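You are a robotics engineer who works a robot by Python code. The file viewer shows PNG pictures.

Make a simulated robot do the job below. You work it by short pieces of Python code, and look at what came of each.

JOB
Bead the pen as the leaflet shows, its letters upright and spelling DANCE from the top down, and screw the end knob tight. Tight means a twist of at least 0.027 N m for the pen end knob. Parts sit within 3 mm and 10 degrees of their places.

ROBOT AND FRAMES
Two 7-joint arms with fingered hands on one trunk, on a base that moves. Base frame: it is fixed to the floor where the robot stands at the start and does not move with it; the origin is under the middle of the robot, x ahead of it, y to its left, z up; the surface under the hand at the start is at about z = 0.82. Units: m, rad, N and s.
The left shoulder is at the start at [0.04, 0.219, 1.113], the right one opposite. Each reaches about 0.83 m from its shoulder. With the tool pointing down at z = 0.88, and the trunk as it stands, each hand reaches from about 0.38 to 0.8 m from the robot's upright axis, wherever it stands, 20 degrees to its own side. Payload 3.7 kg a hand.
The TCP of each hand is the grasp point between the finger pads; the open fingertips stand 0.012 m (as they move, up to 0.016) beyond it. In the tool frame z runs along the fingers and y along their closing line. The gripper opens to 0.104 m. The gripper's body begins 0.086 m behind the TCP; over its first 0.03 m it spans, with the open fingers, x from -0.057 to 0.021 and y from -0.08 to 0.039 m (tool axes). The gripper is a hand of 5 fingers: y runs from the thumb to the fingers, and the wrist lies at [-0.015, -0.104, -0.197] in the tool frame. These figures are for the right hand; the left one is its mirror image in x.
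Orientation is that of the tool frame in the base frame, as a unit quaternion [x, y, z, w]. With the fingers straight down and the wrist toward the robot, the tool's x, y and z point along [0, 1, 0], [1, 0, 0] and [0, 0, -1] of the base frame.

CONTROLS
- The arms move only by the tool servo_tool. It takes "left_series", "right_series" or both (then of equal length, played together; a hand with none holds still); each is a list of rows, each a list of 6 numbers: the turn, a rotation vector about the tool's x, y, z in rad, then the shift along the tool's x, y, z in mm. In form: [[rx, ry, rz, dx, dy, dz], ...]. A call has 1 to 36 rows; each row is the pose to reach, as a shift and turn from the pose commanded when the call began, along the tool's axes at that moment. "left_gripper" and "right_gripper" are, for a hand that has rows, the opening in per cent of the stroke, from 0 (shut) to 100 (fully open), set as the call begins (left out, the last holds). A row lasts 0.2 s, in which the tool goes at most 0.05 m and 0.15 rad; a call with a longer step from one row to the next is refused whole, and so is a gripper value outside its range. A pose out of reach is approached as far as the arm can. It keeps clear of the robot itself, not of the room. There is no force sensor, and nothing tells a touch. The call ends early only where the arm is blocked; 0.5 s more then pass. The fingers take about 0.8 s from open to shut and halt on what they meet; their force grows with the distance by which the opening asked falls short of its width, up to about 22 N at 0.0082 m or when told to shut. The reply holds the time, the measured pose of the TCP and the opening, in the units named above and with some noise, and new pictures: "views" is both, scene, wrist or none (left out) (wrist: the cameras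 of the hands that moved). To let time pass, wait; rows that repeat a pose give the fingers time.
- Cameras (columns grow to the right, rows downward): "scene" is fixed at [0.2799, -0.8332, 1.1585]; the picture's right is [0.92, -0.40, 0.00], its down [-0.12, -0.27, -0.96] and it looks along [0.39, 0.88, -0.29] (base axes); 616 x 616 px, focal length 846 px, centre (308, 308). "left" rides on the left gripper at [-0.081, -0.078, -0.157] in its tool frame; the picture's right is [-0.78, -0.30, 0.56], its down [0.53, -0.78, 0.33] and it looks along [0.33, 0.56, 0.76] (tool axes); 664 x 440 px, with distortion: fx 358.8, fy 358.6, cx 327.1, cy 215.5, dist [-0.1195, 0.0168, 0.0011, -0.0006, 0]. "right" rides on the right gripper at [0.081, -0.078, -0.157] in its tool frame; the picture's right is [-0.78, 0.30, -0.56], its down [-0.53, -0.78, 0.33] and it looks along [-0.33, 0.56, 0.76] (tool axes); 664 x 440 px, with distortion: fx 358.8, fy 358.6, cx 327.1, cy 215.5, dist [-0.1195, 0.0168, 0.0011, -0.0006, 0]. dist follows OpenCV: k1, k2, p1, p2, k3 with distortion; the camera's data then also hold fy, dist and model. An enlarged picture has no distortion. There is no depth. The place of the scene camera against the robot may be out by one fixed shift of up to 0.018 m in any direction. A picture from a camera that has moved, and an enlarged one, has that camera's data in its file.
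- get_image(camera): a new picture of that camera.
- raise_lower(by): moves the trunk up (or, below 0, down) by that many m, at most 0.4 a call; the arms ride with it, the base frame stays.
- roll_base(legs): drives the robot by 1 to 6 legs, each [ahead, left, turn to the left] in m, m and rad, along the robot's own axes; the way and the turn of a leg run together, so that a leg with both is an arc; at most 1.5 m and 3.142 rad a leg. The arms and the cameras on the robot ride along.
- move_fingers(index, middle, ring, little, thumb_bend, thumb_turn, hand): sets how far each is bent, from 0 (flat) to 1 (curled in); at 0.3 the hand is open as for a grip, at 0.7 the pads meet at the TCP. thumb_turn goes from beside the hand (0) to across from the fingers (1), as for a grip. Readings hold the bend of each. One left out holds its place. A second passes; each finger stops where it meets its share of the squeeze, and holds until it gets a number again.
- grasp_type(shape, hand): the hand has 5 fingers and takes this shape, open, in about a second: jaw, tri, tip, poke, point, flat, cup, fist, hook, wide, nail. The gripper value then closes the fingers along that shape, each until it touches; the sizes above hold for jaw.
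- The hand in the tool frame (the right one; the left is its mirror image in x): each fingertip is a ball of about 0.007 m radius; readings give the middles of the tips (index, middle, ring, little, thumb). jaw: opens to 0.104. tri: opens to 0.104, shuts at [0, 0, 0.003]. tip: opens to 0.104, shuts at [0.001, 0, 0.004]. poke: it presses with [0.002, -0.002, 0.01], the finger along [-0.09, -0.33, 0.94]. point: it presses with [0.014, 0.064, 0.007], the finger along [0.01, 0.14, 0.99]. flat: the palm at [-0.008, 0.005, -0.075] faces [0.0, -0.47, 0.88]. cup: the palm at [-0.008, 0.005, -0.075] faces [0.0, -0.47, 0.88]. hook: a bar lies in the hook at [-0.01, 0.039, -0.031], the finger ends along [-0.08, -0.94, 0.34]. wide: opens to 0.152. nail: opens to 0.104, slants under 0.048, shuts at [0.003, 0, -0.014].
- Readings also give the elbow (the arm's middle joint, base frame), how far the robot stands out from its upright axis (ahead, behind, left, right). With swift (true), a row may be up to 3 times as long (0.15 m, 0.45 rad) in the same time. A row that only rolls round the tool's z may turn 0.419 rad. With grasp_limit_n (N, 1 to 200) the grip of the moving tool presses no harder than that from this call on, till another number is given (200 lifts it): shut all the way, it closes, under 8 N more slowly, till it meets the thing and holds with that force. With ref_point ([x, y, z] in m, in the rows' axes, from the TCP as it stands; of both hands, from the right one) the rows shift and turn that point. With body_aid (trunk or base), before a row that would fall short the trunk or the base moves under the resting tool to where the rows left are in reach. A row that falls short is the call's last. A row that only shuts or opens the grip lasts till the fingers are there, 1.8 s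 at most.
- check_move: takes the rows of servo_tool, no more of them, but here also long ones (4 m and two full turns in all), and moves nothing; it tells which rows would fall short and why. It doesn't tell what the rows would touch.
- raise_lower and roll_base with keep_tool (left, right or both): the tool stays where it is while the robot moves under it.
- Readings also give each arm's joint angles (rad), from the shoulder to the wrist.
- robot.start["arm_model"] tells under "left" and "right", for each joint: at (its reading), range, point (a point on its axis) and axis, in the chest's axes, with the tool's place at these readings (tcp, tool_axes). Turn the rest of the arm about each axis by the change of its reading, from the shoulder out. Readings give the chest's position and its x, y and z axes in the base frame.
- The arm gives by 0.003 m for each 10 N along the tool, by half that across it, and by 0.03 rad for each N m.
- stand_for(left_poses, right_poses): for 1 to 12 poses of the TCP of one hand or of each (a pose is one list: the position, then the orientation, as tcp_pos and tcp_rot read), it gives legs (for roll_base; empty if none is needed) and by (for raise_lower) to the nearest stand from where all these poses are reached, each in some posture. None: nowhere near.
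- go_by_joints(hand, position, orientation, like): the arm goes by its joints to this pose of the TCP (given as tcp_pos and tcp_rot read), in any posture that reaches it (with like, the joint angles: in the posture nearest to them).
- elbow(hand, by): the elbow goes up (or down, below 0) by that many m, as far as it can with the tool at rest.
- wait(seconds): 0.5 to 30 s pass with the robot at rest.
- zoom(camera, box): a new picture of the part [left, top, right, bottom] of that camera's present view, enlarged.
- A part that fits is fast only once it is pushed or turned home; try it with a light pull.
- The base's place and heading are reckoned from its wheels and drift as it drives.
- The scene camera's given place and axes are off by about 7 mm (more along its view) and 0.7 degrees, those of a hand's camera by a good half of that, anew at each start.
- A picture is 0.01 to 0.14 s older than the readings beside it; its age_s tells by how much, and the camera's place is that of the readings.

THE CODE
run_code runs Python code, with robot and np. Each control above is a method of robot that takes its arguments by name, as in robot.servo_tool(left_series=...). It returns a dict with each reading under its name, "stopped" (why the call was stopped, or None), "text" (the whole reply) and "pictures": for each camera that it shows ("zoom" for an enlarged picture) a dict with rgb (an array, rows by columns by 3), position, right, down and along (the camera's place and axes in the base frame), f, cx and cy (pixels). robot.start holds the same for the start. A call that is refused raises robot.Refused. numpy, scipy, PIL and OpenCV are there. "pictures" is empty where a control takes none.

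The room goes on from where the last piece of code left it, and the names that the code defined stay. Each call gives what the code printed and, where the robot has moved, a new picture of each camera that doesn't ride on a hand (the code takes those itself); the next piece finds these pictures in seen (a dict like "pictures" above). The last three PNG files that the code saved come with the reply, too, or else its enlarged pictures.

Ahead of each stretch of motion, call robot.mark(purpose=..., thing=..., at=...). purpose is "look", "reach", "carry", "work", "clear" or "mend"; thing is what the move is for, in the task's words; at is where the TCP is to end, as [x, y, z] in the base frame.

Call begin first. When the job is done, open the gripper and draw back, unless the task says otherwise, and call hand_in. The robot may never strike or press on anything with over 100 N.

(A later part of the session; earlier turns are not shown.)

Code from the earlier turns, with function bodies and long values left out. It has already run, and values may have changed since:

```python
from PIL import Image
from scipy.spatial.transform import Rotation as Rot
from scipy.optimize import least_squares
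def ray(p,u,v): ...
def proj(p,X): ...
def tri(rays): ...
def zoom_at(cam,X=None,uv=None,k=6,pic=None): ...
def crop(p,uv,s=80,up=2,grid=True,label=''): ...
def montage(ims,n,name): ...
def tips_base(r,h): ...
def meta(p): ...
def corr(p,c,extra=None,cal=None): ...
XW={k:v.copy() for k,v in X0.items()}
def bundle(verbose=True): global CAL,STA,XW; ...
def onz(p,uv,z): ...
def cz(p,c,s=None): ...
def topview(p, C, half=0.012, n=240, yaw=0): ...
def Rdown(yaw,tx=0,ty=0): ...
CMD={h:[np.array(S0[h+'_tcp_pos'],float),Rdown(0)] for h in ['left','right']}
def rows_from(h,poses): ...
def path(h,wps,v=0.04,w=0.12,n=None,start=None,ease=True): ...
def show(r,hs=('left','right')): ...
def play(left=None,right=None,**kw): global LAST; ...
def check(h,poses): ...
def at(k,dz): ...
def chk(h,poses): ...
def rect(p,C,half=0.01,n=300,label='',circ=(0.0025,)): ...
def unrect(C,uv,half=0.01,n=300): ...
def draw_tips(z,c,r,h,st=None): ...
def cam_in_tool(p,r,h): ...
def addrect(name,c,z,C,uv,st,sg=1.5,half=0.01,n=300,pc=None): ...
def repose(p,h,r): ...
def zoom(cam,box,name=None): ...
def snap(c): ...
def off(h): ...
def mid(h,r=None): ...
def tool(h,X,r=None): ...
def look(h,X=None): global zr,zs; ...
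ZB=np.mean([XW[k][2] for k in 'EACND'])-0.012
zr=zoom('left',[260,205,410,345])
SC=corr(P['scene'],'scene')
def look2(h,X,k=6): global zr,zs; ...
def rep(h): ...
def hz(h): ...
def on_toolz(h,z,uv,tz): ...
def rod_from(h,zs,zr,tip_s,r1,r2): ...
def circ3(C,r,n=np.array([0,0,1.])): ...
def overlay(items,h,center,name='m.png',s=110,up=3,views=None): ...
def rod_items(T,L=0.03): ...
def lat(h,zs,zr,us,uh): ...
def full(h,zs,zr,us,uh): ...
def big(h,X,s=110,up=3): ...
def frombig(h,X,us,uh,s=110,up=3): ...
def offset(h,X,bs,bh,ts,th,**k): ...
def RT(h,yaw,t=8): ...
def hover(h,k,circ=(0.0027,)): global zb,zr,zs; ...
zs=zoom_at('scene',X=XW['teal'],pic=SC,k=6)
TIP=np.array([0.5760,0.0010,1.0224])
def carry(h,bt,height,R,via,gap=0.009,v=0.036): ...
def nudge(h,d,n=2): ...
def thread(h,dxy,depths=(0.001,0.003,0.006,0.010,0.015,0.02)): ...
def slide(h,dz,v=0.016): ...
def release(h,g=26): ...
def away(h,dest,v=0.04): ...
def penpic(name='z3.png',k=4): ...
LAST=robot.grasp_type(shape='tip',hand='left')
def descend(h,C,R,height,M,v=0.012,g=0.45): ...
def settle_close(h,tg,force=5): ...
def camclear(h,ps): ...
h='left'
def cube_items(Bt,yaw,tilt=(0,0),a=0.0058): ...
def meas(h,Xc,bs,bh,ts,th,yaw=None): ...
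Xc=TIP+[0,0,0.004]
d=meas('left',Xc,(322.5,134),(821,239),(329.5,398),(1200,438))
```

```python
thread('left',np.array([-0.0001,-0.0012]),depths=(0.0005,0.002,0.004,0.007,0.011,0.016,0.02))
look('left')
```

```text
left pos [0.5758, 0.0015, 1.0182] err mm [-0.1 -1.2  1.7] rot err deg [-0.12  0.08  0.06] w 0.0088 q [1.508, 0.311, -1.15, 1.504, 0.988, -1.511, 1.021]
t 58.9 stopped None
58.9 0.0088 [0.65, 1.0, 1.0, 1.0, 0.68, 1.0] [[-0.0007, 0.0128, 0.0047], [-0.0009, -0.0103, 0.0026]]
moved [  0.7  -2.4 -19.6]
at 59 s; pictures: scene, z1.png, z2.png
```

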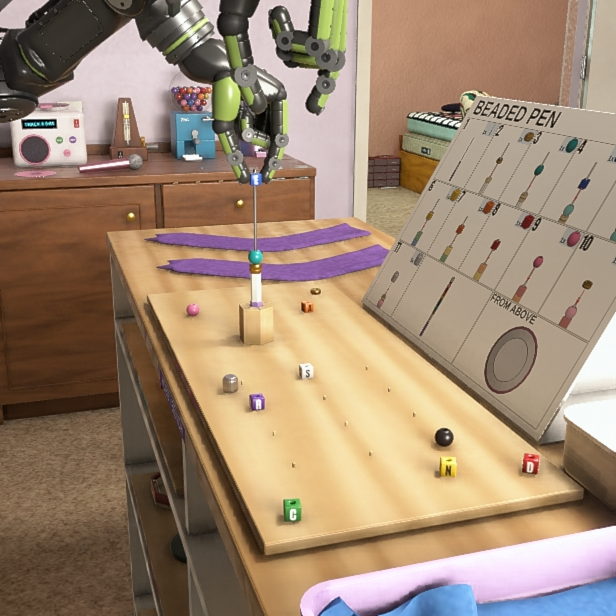

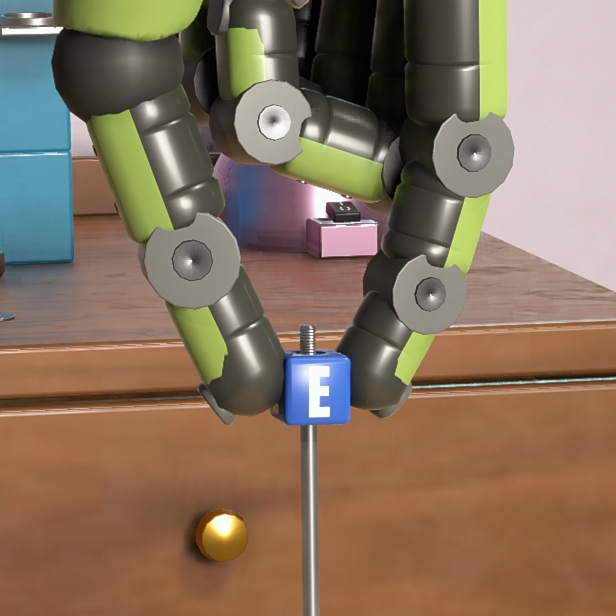

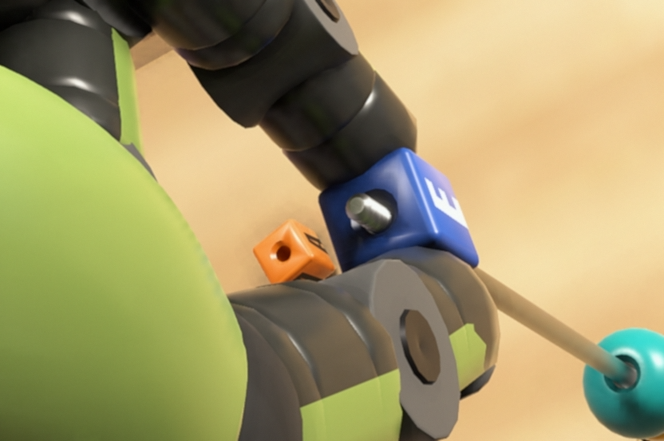

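```python
slide('left',0.060)
penpic('z1.png')
robot.mark(purpose='clear',thing='blue letter bead E',at=[0.65,0.2,0.98])
release('left',25)
penpic('z2.png')
```

```text
left pos [0.5751, 0.0027, 0.9562] err mm [-0.8 -0.  -0.3] rot err deg [-0.11  0.24  0.05] w 0.0088 q [1.398, 0.337, -1.211, 1.548, 0.904, -1.419, 1.063]
t 59.9 stopped None
59.9 0.0088 [0.65, 1.0, 1.0, 1.0, 0.68, 1.0] [[-0.0007, 0.0128, 0.0047], [-0.0009, -0.0103, 0.0026]]
left pos [0.5749, 0.002, 0.9567] err mm [-1.  -0.7  0.2] rot err deg [-0.12  0.08  0.06] w 0.0251 q [1.398, 0.337, -1.211, 1.55, 0.902, -1.419, 1.063]
t 61.2 stopped None
61.2 0.0251 [0.59, 0.95, 0.97, 0.97, 0.6, 1.0] [[0.0001, 0.0193, 0.0036], [-0.0005, -0.0207, 0.0029]]
at 61 s; pictures: scene, z1.png, z2.png
```

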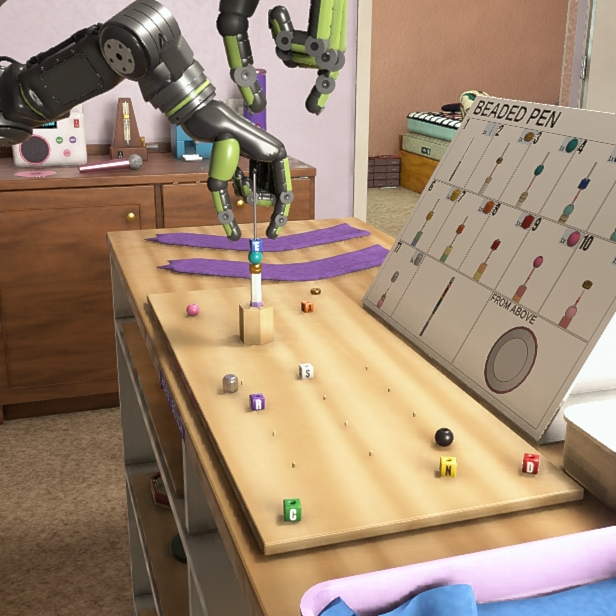

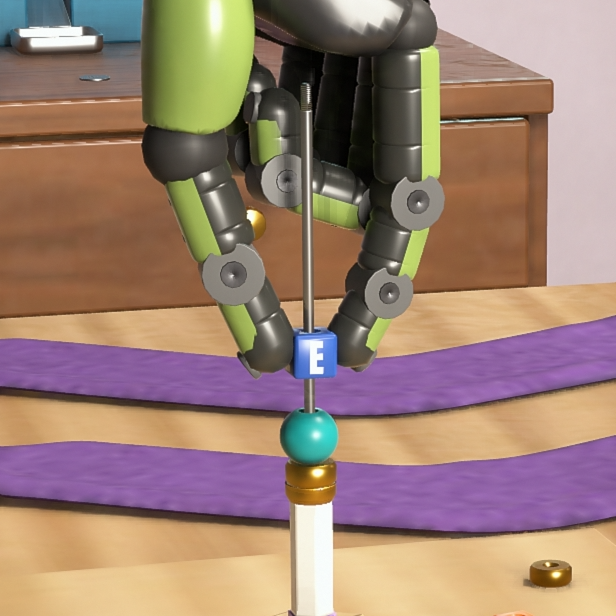

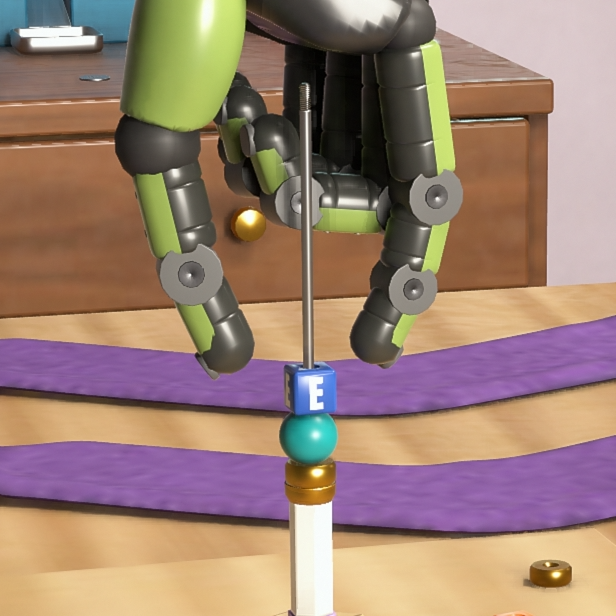

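```python
robot.mark(purpose='reach',thing='green letter bead C',at=[0.470,-0.354,0.875])
WAIT_L=(np.array([0.65,0.24,0.975]),RT('left',7))
pl=away('left',WAIT_L)
Rg=RT('right',-17); MR=np.array([0.0006,-0.0006,0.0038])
tg=np.r_[XW['C'][:2],ZB+0.036]-Rg.apply(MR)
pr=path('right',[(tg,Rg)],v=0.04,n=len(pl))
chk('left',pl); chk('right',pr); print(len(pl),len(pr))
r=play(left=pl,right=pr); rep('right')
hover('right','C')
```

```text
left every row is in reach
right every row is in reach
7 8
left pos [0.6502, 0.2399, 0.9761] err mm [ 0.2 -0.1  1.1] rot err deg [ 0.04  0.   -0.01] w 0.0251 q [1.412, 0.691, -1.108, 1.337, 1.035, -1.311, 0.745]
right pos [0.4699, -0.3551, 0.8742] err mm [-0.7  0.2  2.5] rot err deg [ 0.11 -0.05 -0.04] w 0.0265 q [1.237, 1.396, -1.365, 2.056, -2.196, 1.04, -1.977]
t 64.1 stopped None
64.1 0.0265 [0.58, 0.93, 0.95, 0.96, 0.59, 1.0] [[0.0, 0.0209, 0.0039], [-0.0005, -0.0221, 0.0029]]
right 0 [459.1 218.7] 50.6
right 4 [148.7 231.1] 51.1
right 0 [330.  136.2] 38.5
right 4 [259.3 359.8] 43.9
at 64 s; pictures: scene, z1.png, z2.png, m.png
```

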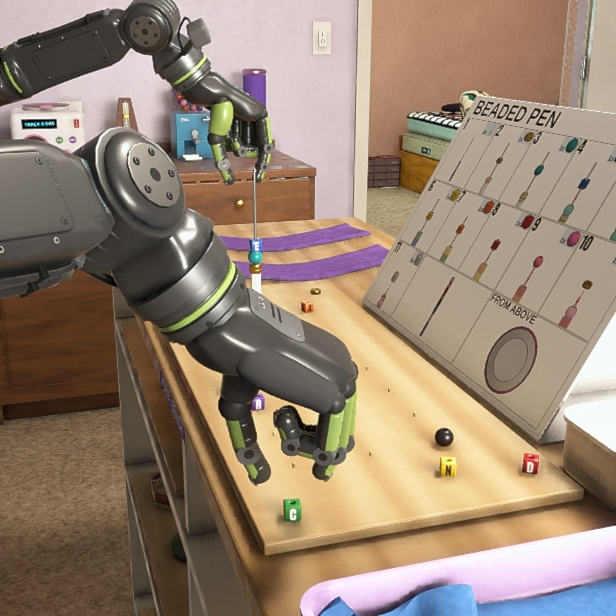

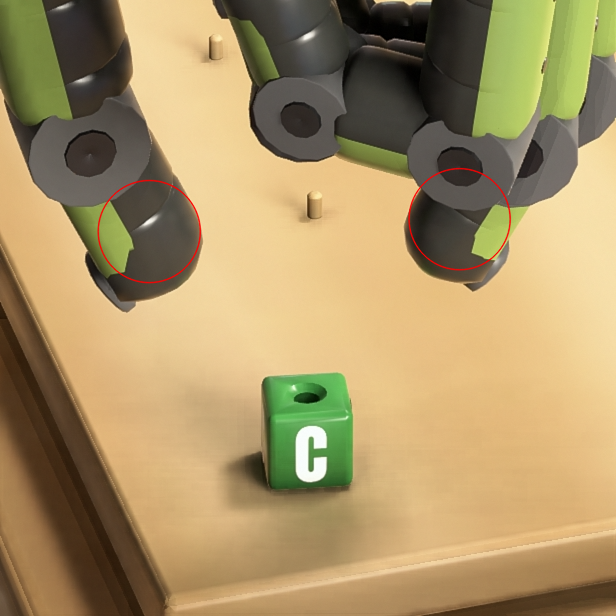

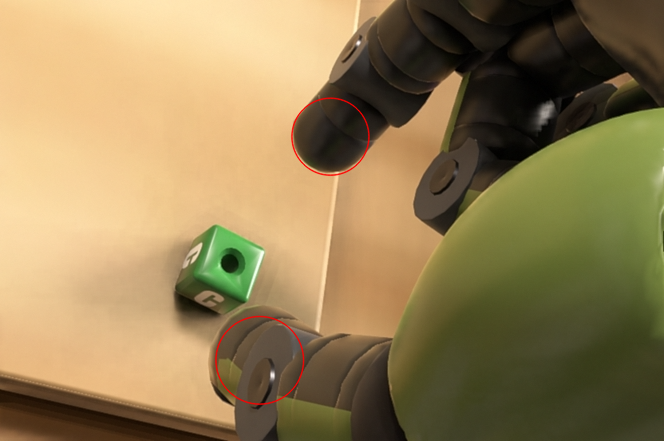

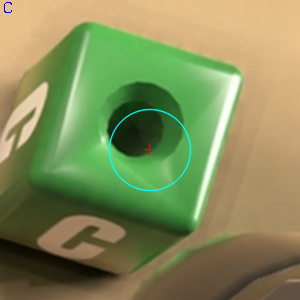

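```python
def hand_err(h,k,uv_rect,ix=None,th=None):
    # true hand = read hand + e
    q=corr(zb,h); uvb=proj(q,unrect(XW[k],uv_rect)); T=tips_base(LAST,h); s=corr(zs,'scene')
    def res(e):
        r=list((proj(q,XW[k]-e)-uvb)/3)
        for i,uv in ((0,ix),(4,th)):
            if uv is not None: r+=list((proj(s,T[i]+e)-uv)/4)
        return r+list(e/0.002)
    o=least_squares(res,np.zeros(3),x_scale=0.001); print('hand err mm',(o.x*1000).round(1),np.round(o.fun,1)); return o.x
e=hand_err('right','C',(141,124),(458,231),(146,243))
Rg=RT('right',-18)
tg=descend('right',XW['C']-e,Rg,0.0092-e[2],MR,g=0.7)
look2('right',XW['C'])
```

```text
hand err mm [-1.1 -1.1 -1.2] [-0.2  0.7 -0.7  0.1 -0.5  0.2 -0.6 -0.5 -0.6]
right pos [0.4716, -0.3535, 0.8475] err mm [-0.6  0.9  2.6] rot err deg [0.22 0.07 0.23] w 0.0265 q [1.185, 1.368, -1.391, 2.033, -2.274, 1.002, -1.915]
t 65.1 stopped None
miss mm [-0.1  0.7  1.4] in tool [ 0.8 -0.3 -1.3] tips z over board [11.6 12.6]
at 65 s; pictures: scene, z1.png, z2.png
```

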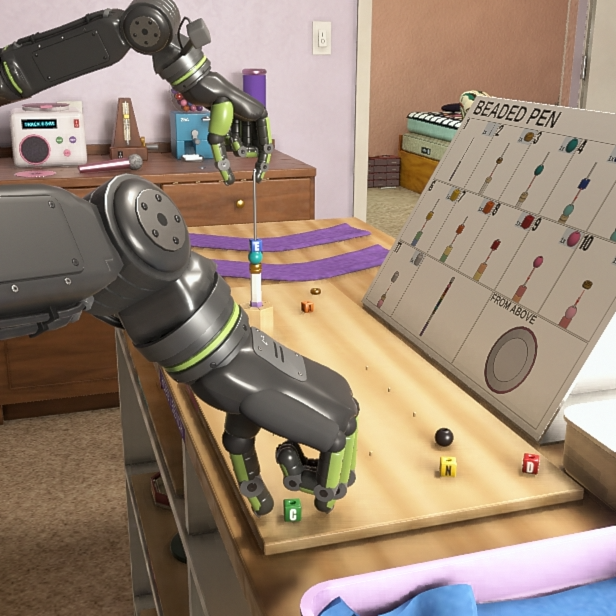

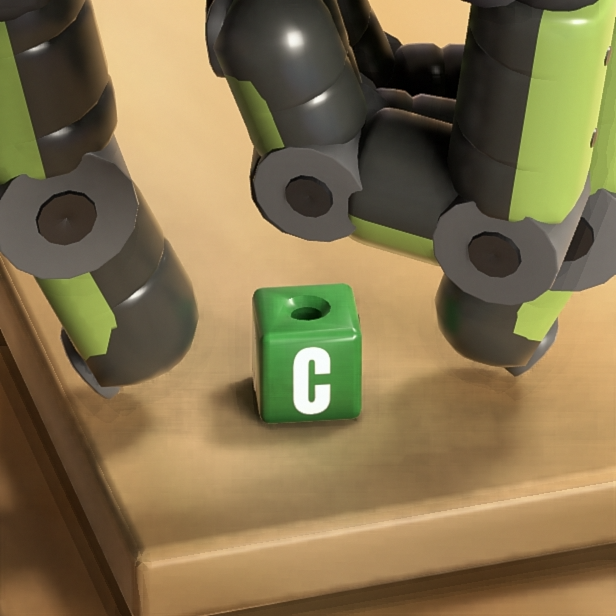

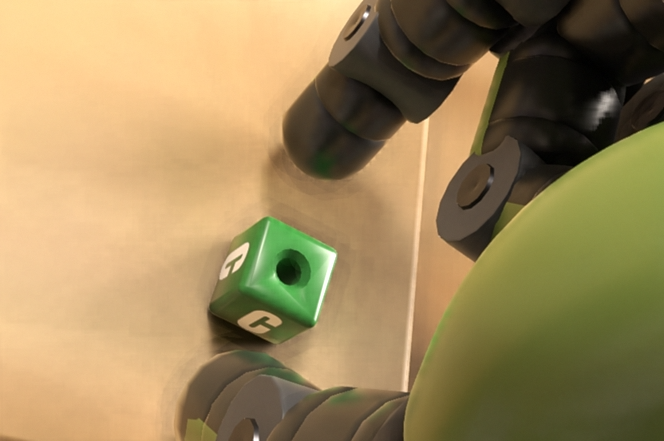

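```python
def bead_in_hand(h,us,uh,tips_s=None):
    X,e=tri([ray(corr(zs,'scene'),*us),ray(corr(zr,h),*uh)]); print('skew',np.round(e,4),'mouth in tool',(tool(h,X)*1000).round(1)); return tool(h,X)
bead_in_hand('right',(308,307),(293,267))
p,R=CMD['right']
r=play(right=[(p+[0,0,-0.0022],R)])
r=play(right=[tuple(CMD['right'])]*2,right_gripper=0,grasp_limit_n=5); rep('right')
look2('right',XW['C'])
```

```text
skew [0.0005 0.0005] mouth in tool [-1.  -0.6  3.3]
right pos [0.4714, -0.3543, 0.8452] err mm [-0.8  0.1  2.5] rot err deg [0.22 0.07 0.23] w 0.0265 q [1.182, 1.368, -1.393, 2.032, -2.278, 0.998, -1.913]
t 65.7 stopped None
right pos [0.4715, -0.3542, 0.8454] err mm [-0.7  0.2  2.7] rot err deg [0.12 0.   0.23] w 0.0034 q [1.182, 1.368, -1.393, 2.032, -2.278, 0.998, -1.913]
t 67.4 stopped None
67.4 0.0034 [0.66, 0.98, 1.0, 1.0, 0.66, 1.0] [[0.0016, 0.0087, 0.0051], [-0.0003, -0.0136, 0.0038]]
at 67 s; pictures: scene, z1.png, z2.png
```

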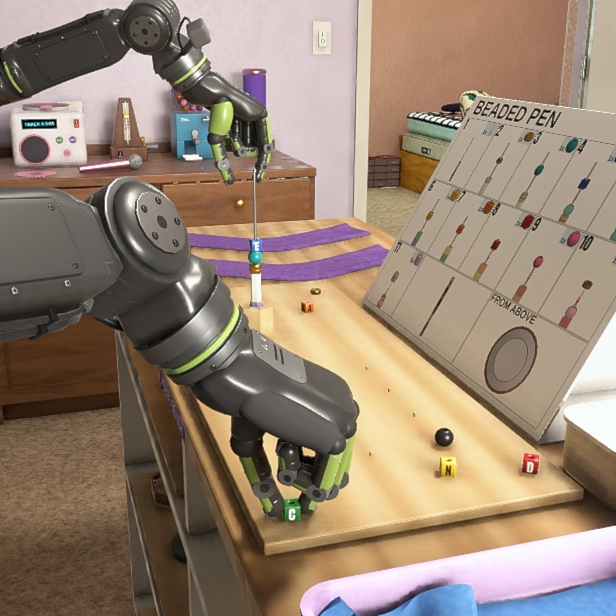

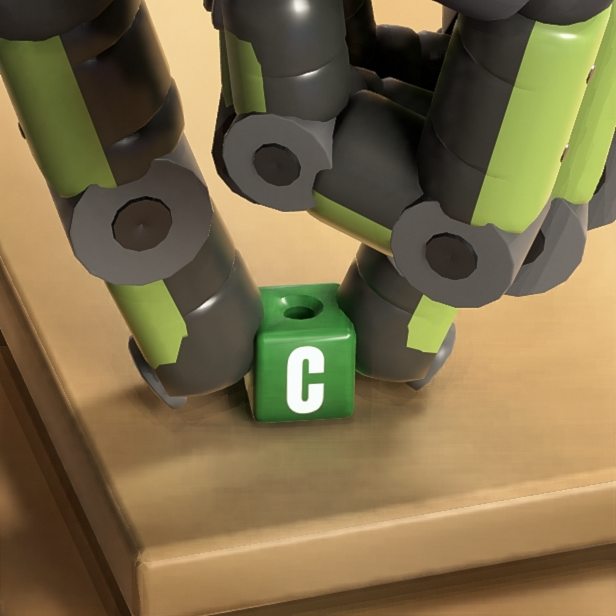

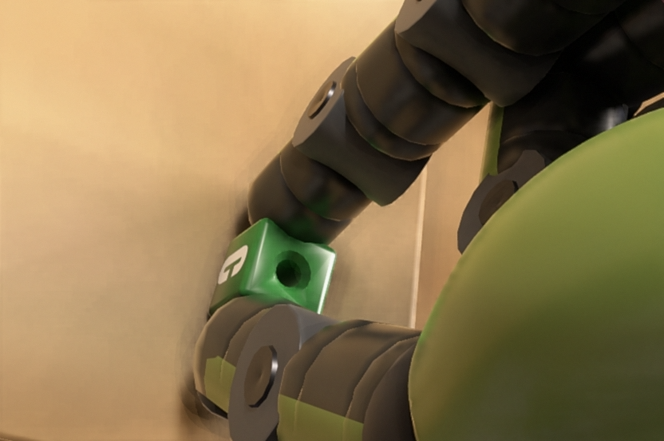

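```python
bt0=bead_in_hand('right',(301,306),(294,270))
robot.mark(purpose='carry',thing='green letter bead C',at=[0.577,0.0,1.045])
p,R=CMD['right']
r=play(right=[(p+[0,0,0.004],R),(p+[0.001,0.003,0.012],R)]); rep('right')
look2('right',XW['C']+[0,0,0.012])
```

```text
skew [0.0003 0.0003] mouth in tool [-0.1 -1.8  1.1]
right pos [0.4747, -0.3503, 0.8565] err mm [1.5 1.1 1.8] rot err deg [0.12 0.   0.23] w 0.0034 q [1.203, 1.363, -1.375, 2.04, -2.253, 1.031, -1.923]
t 68.2 stopped None
68.2 0.0034 [0.66, 1.0, 1.0, 1.0, 0.66, 1.0] [[0.0016, 0.0087, 0.0051], [-0.0003, -0.0136, 0.0038]]
at 68 s; pictures: scene, z1.png, z2.png
```

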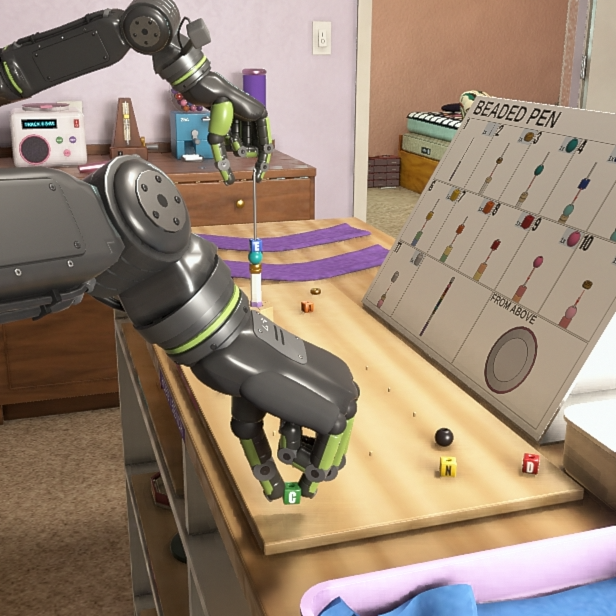

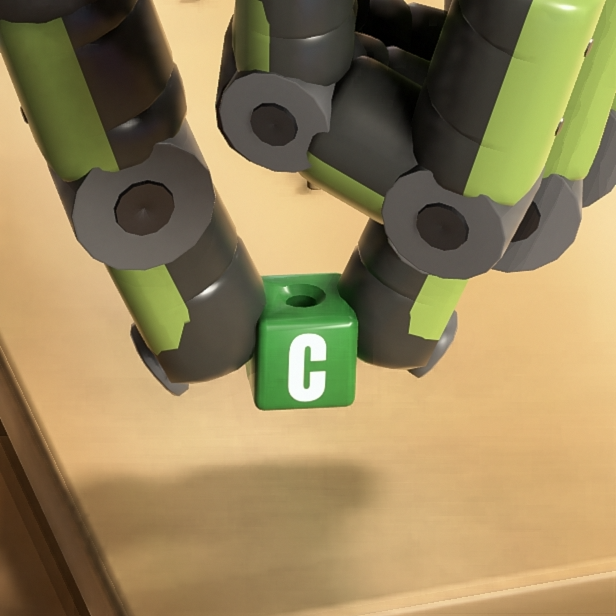

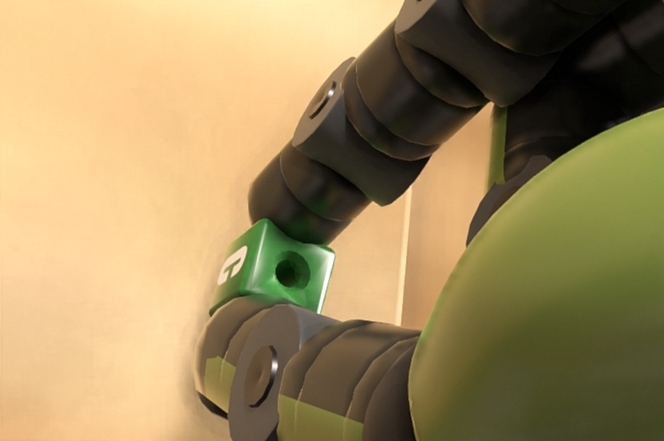

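```python
bt=bead_in_hand('right',(304,295),(294,271))
def held_top(h,bt,z=None):
    X=np.array(LAST[h+'_tcp_pos'])+Rot.from_quat(LAST[h+'_tcp_rot']).apply(bt)
    return rect(corr(z or zr,h),X,half=0.012,n=400)
im1=held_top('right',bt)
z=zoom_at('scene',X=TIP-[0,0,0.08],pic=SC,k=6)
im2=crop(z,proj(corr(z,'scene'),TIP-[0,0,0.082]),s=50,up=4)
montage([im1,im2],2,'m.png')
```

```text
skew [0.0009 0.0009] mouth in tool [-0.3 -2.4  1.3]
at 68 s; pictures: m.png
```

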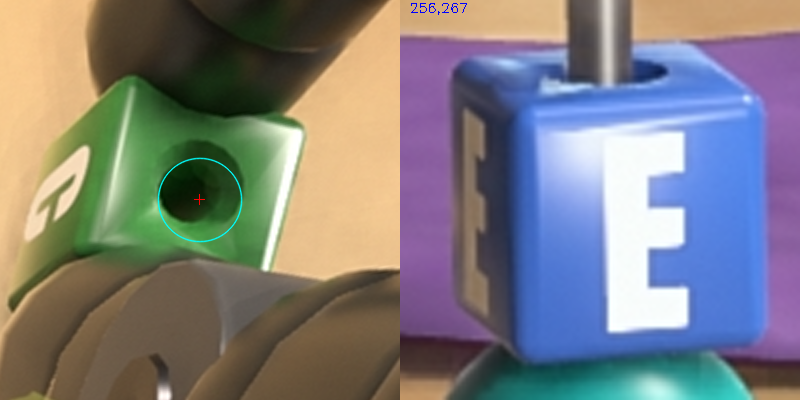

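```python
h='right'; Rp=RT(h,-8); p=CMD[h][0]
bt=np.array([0.0002,-0.0016,0.0013])
ps,tg=carry(h,bt,0.012,Rp,[(p+[0.01,0.035,0.05],RT(h,-17))],gap=0.008)
chk(h,ps); print(len(ps),'cam clear',camclear(h,ps))
r=play(right=ps); rep(h)
look(h); Xc=TIP+[0,0,0.008]; big(h,Xc)
```

```text
right every row is in reach
14 cam clear 0.21061082653020285
right pos [0.5771, 0.0027, 1.0456] err mm [-0.4  2.3  2.4] rot err deg [-0.05 -0.25  0.02] w 0.0034 q [1.691, 0.264, -1.328, 1.456, -2.087, 1.564, -1.822]
t 72.0 stopped None
72.0 0.0034 [0.66, 1.0, 1.0, 1.0, 0.66, 1.0] [[0.0016, 0.0087, 0.0051], [-0.0003, -0.0136, 0.0038]]
at 72 s; pictures: scene, z1.png, z2.png, m.png
```

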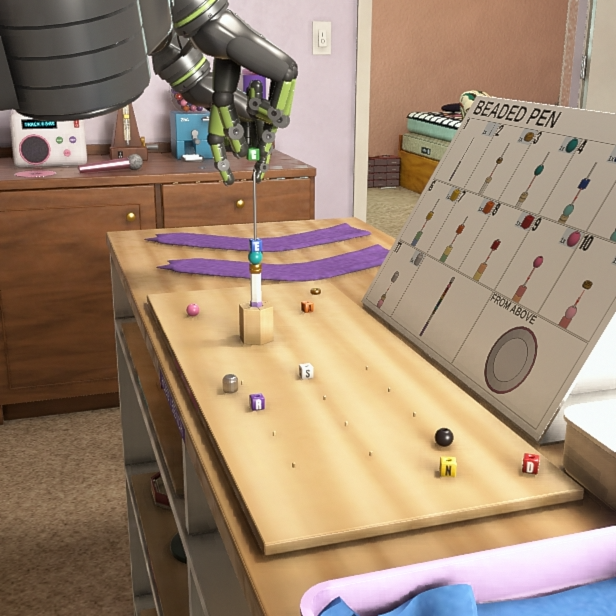

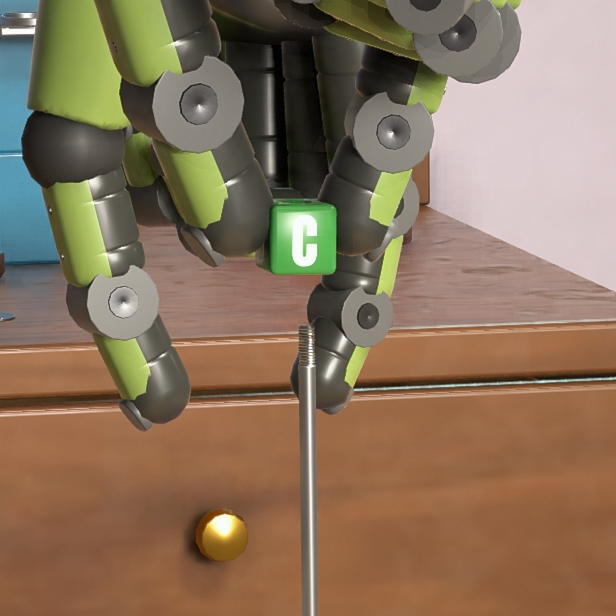

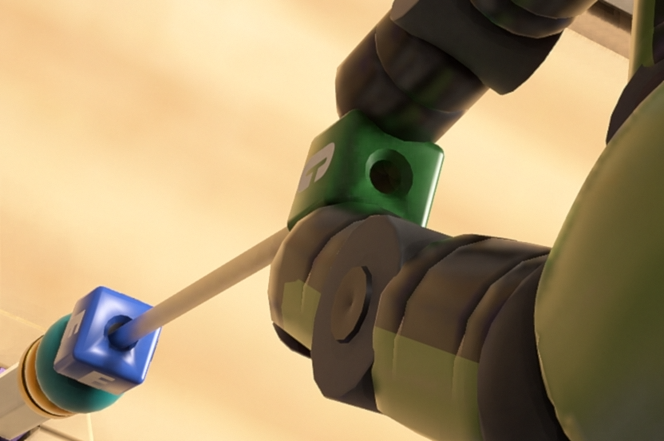

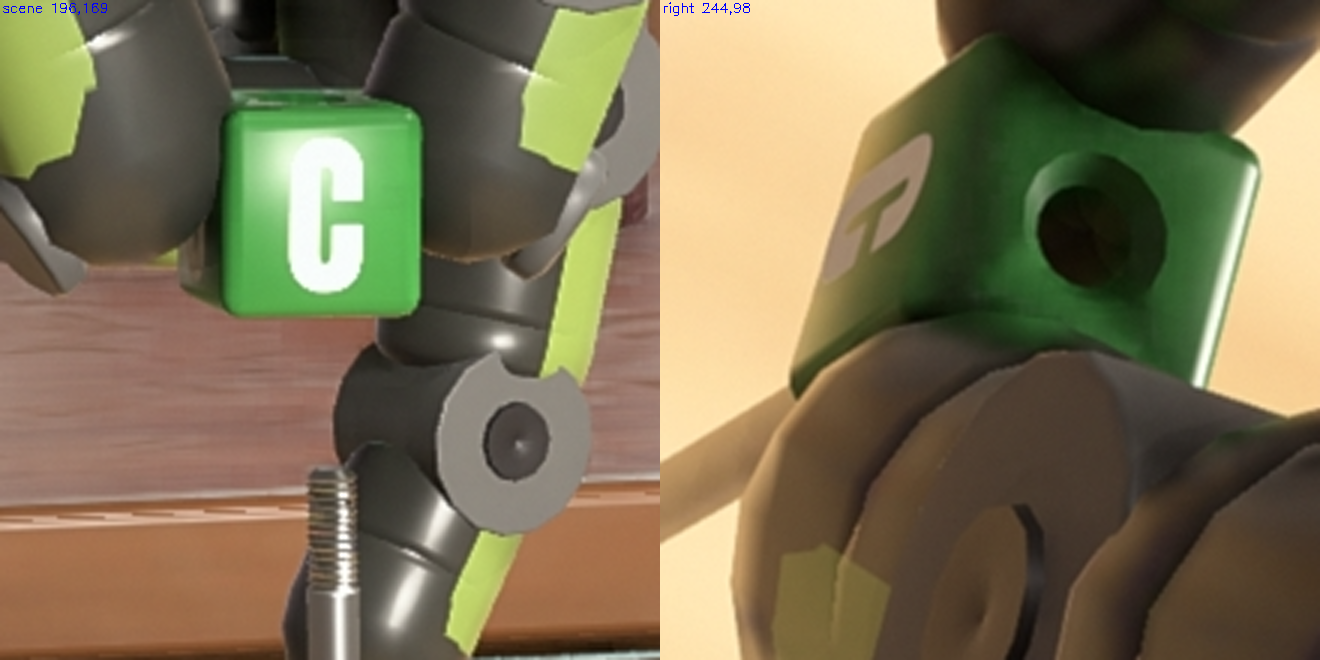

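```python
d=meas(h,Xc,(301.5,99),(1095,228),(332,467),(660,499))
gap=-d[2]-0.012
nudge(h,[d[0]*0.9,d[1]*0.8,-(gap-0.003)])
look(h); Xc=TIP+[0,0,0.004]; big(h,Xc)
```

```text
bead [0.5753 0.0036 1.0435] rod [0.5762 0.0019 1.0223] move mm [  0.98  -1.7  -21.18]
skew [0.0003 0.0003] bt [ 0.     -0.0017  0.0019]
right pos [0.5775, -0.0001, 1.0386] err mm [-0.9  0.9  1.6] rot err deg [-0.05 -0.25 -0.07] w 0.0034 q [1.681, 0.272, -1.335, 1.468, -2.096, 1.557, -1.815]
t 72.7 stopped None
moved [ 0.4 -2.8 -7. ] asked [ 0.9 -1.4 -6.2]
at 73 s; pictures: scene, z1.png, z2.png, m.png
```

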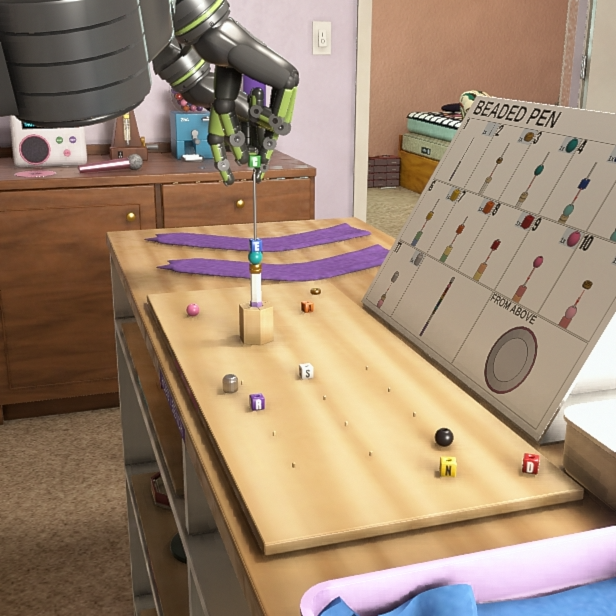

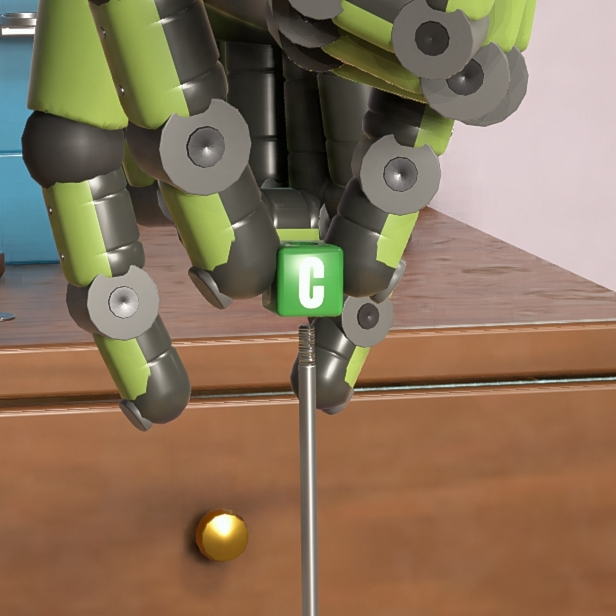

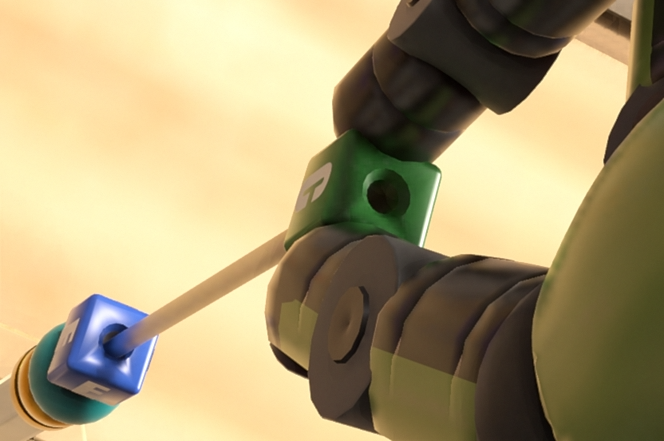

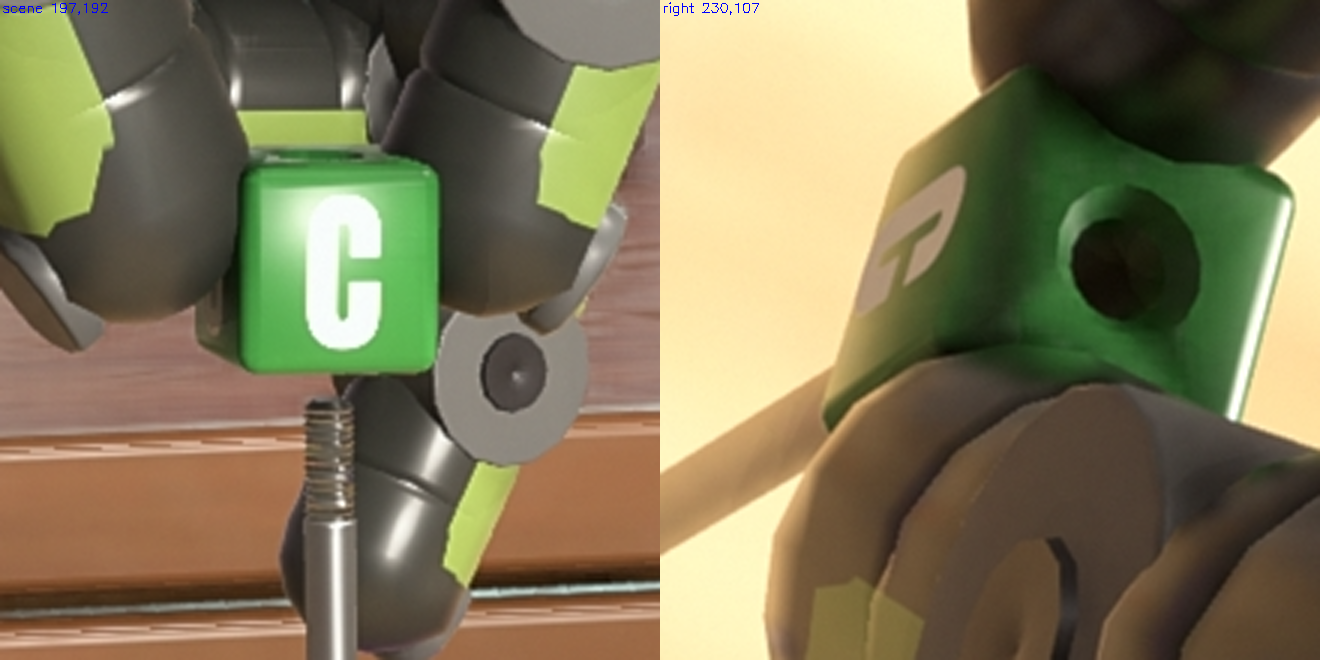

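```python
d=meas(h,Xc,(318.5,156),(1129,260),(329,400),(660,511))
robot.mark(purpose='work',thing='green letter bead C onto the rod',at=[0.578,0.001,0.96])
if np.linalg.norm(d[:2])<0.0016:
    thread(h,d*0.8,depths=(0.0003,0.002,0.004,0.007,0.011,0.016,0.02))
    look(h)
```

```text
bead [5.7550e-01 1.0000e-03 1.0365e+00] rod [0.5761 0.0017 1.0223] move mm [  0.69   0.62 -14.28]
skew [0.0005 0.0005] bt [ 0.0001 -0.0019  0.0018]
right pos [0.5782, 0.001, 1.0185] err mm [-0.8  1.5  1.5] rot err deg [ 0.11 -0.26 -0.07] w 0.0034 q [1.649, 0.279, -1.356, 1.487, -2.121, 1.531, -1.794]
t 74.5 stopped None
74.5 0.0034 [0.66, 1.0, 1.0, 1.0, 0.66, 1.0] [[0.0016, 0.0087, 0.0051], [-0.0003, -0.0136, 0.0038]]
moved [  0.7   1.1 -20.1]
at 74 s; pictures: scene, z1.png, z2.png
```

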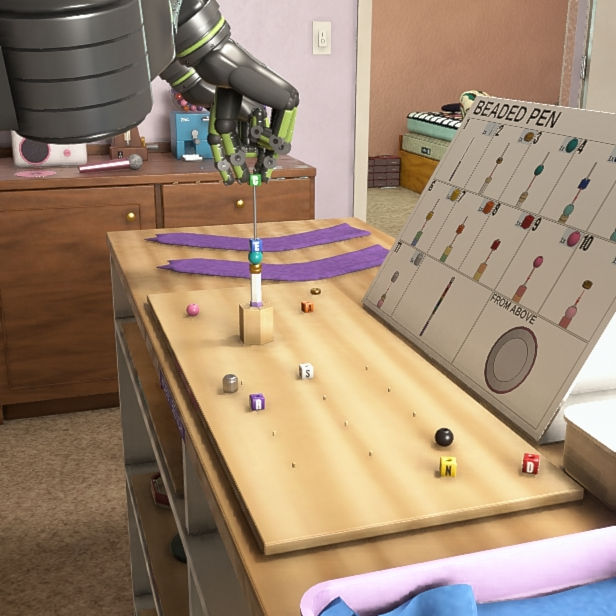

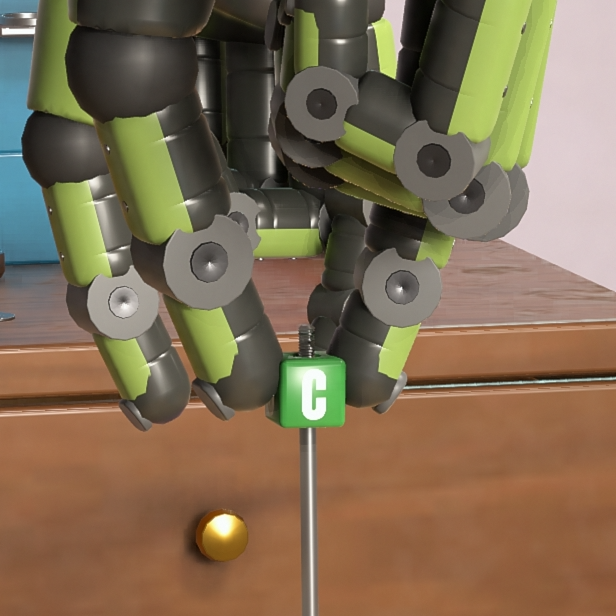

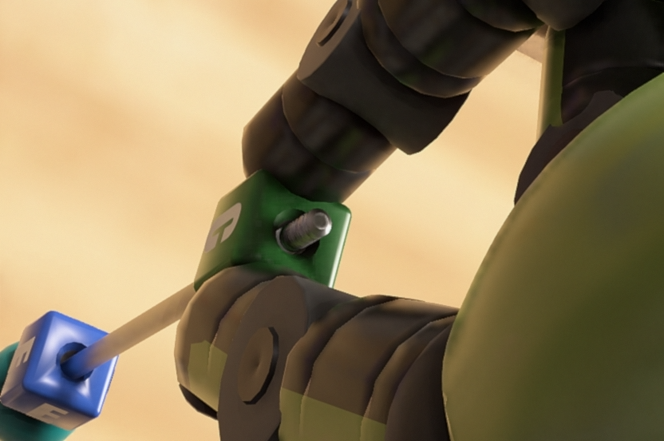

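```python
slide(h,0.0565)
penpic('z3.png')
robot.mark(purpose='clear',thing='green letter bead C',at=[0.572,-0.045,0.962])
release(h,25)
robot.mark(purpose='reach',thing='yellow letter bead N',at=[0.606,-0.344,0.872])
Rg=RT(h,-29)
tg=np.r_[XW['N'][:2],ZB+0.035]-Rg.apply(MR)
p,R=CMD[h]; x=R.apply([-1,0,0]); x[2]=0
pr=path(h,[(p+0.045*x+[0,0,0.002],R),(tg+[-0.005,0.07,0.035],RT(h,-26)),(tg,Rg)],v=0.04)
chk(h,pr); print(len(pr),'cam clear',camclear(h,pr))
r=play(right=pr); rep(h)
hover(h,'N')
```

```text
right pos [0.5775, 0.0005, 0.9604] err mm [-1.5  1.  -0.1] rot err deg [-0.05 -0.25 -0.07] w 0.0034 q [1.559, 0.3, -1.419, 1.536, -2.203, 1.459, -1.733]
t 75.6 stopped None
75.6 0.0034 [0.66, 1.0, 1.0, 1.0, 0.66, 1.0] [[0.0016, 0.0087, 0.0051], [-0.0003, -0.0136, 0.0038]]
right pos [0.5775, 0.0006, 0.9608] err mm [-1.5  1.1  0.3] rot err deg [-0.05 -0.25 -0.07] w 0.0262 q [1.559, 0.3, -1.419, 1.534, -2.201, 1.459, -1.733]
t 77.1 stopped None
77.1 0.0262 [0.59, 0.94, 0.96, 0.96, 0.6, 1.0] [[-0.0002, 0.0206, 0.004], [0.0006, -0.021, 0.0029]]
right every row is in reach
11 cam clear 0.12407932475740988
right pos [0.6067, -0.347, 0.8735] err mm [ 1.1 -2.1  2.8] rot err deg [-0.04 -0.02 -0.  ] w 0.0262 q [1.368, 0.969, -1.422, 1.527, -2.227, 1.145, -1.909]
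t 79.9 stopped None
79.9 0.0262 [0.59, 0.93, 0.95, 0.96, 0.6, 1.0] [[-0.0002, 0.0206, 0.004], [0.0006, -0.021, 0.0029]]
right 0 [459.6 242.8] 46.2
right 4 [183.2 221.3] 45.9
right 0 [330.  138.2] 38.5
right 4 [256.  350.3] 43.8
at 80 s; pictures: scene, z1.png, z2.png, m.png
```

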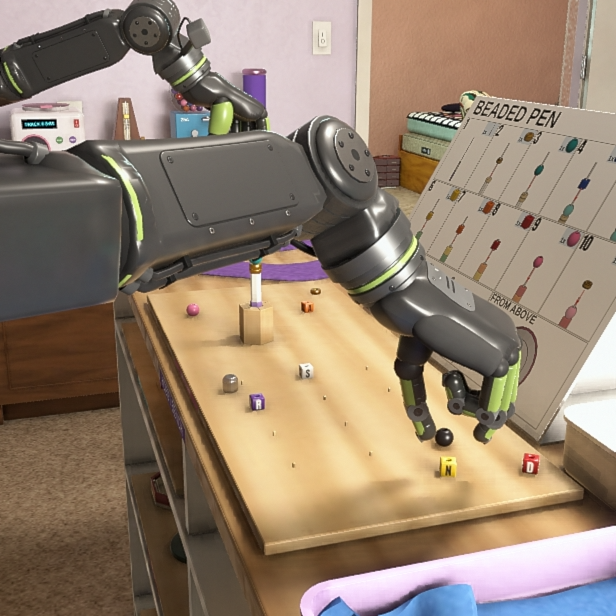

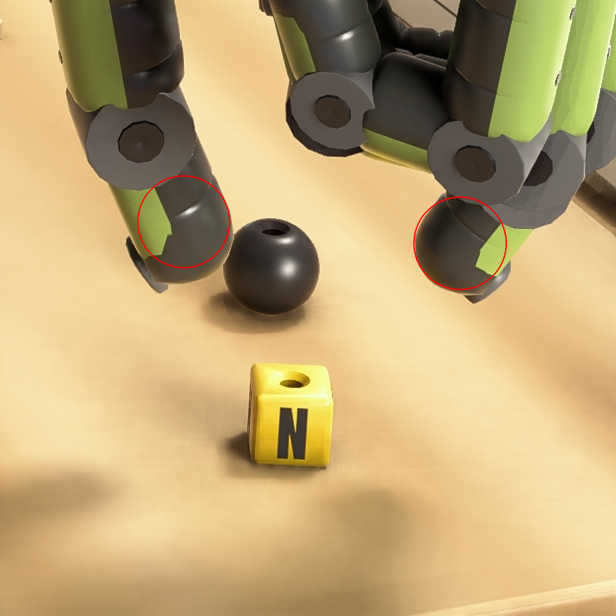

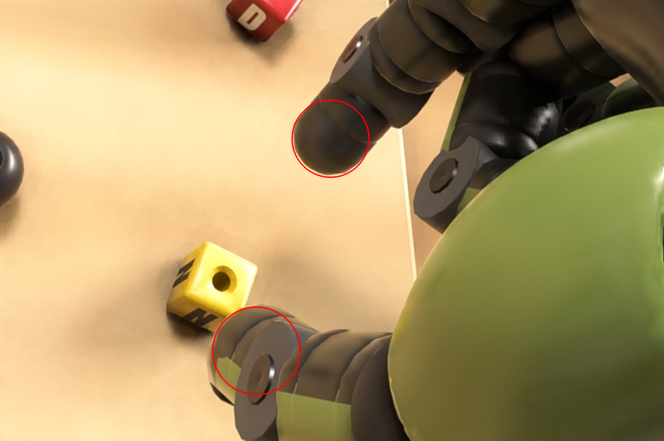

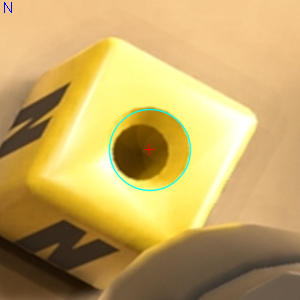

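```python
prN=snap('right'); Image.fromarray(prN['rgb']).save('r.png')
e=hand_err(h,'N',(150,148),(460,246),(180,230))
def descend(h,C,R,height,M,v=0.012,g=0.6):
    tgt=np.r_[C[:2],ZB+height]-R.apply(M)
    c=tgt-off(h)*[g,g,0.6]-[0,0,0.0006]
    r=play(**{h:path(h,[(c,R)],v=v)})
    miss=np.array(r[h+'_tcp_pos'])-tgt
    print('miss mm',(miss*1000).round(1),'in tool',(R.inv().apply(miss)*1000).round(1),'tips z over board',((tips_base(r,h)[[0,4],2]-ZB)*1000).round(1))
    return tgt
MR=np.array([0.0006,-0.0012,0.004])
tg=descend(h,XW['N']-e,Rg,0.0088-e[2],MR)
look2(h,XW['N'])
```

```text
hand err mm [-0.1 -0.2 -0.7] [ 0.1 -0.4 -0.   0.5  0.8 -0.9 -0.  -0.1 -0.4]
right pos [0.605, -0.3459, 0.8453] err mm [-0.5 -2.2  2.2] rot err deg [ 0.07 -0.22  0.09] w 0.0259 q [1.318, 0.963, -1.438, 1.52, -2.271, 1.093, -1.873]
t 81.0 stopped None
miss mm [-1.2 -0.9 -0.1] in tool [-1.4 -0.6 -0.1] tips z over board [ 9.4 10.5]
at 81 s; pictures: scene, r.png, z1.png, z2.png
```

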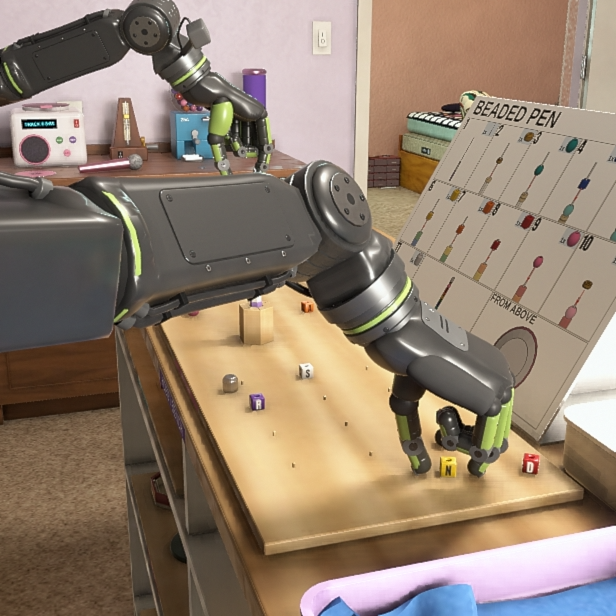

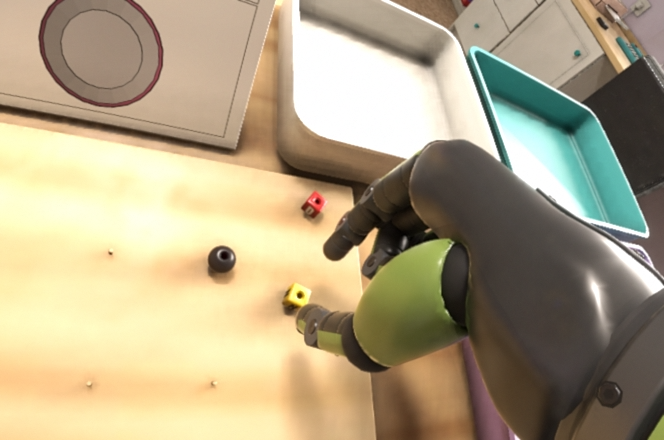

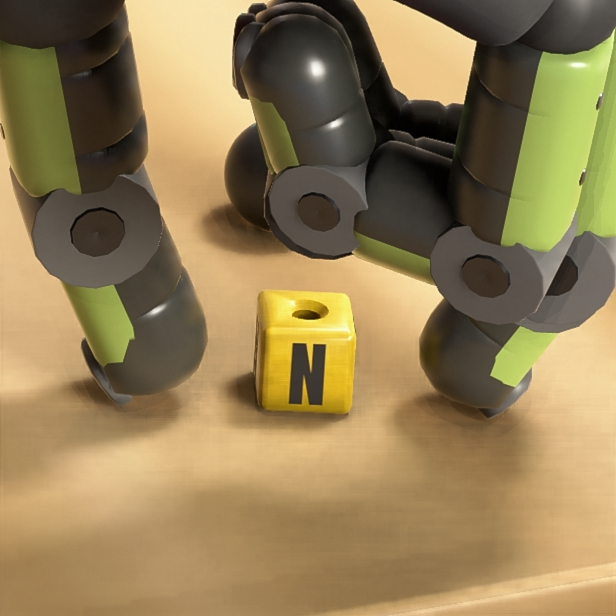

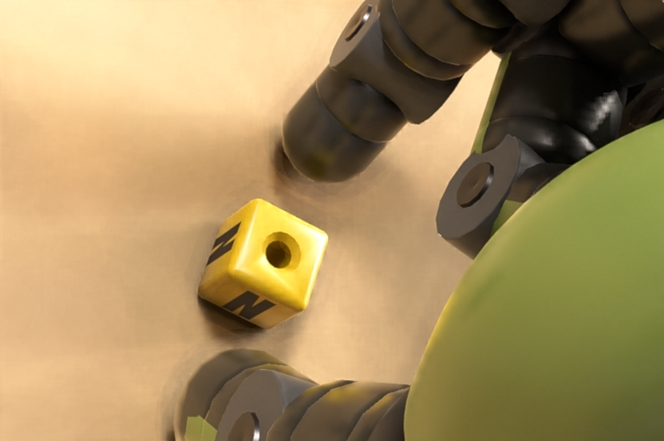

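```python
bead_in_hand(h,(310,309),(282,251))
r=play(right=[tuple(CMD['right'])]*2,right_gripper=0,grasp_limit_n=5); rep('right')
look2(h,XW['N'])
```

```text
skew [0.0003 0.0003] mouth in tool [ 2.3 -0.2  1.4]
right pos [0.6038, -0.3442, 0.8443] err mm [-1.7 -0.5  1.2] rot err deg [-0.09 -0.18  0.09] w 0.0042 q [1.318, 0.962, -1.438, 1.52, -2.272, 1.094, -1.871]
t 83.3 stopped None
83.3 0.0042 [0.65, 1.0, 1.0, 1.0, 0.68, 1.0] [[0.0011, 0.0115, 0.0046], [0.0001, -0.0113, 0.003]]
at 83 s; pictures: scene, z1.png, z2.png
```

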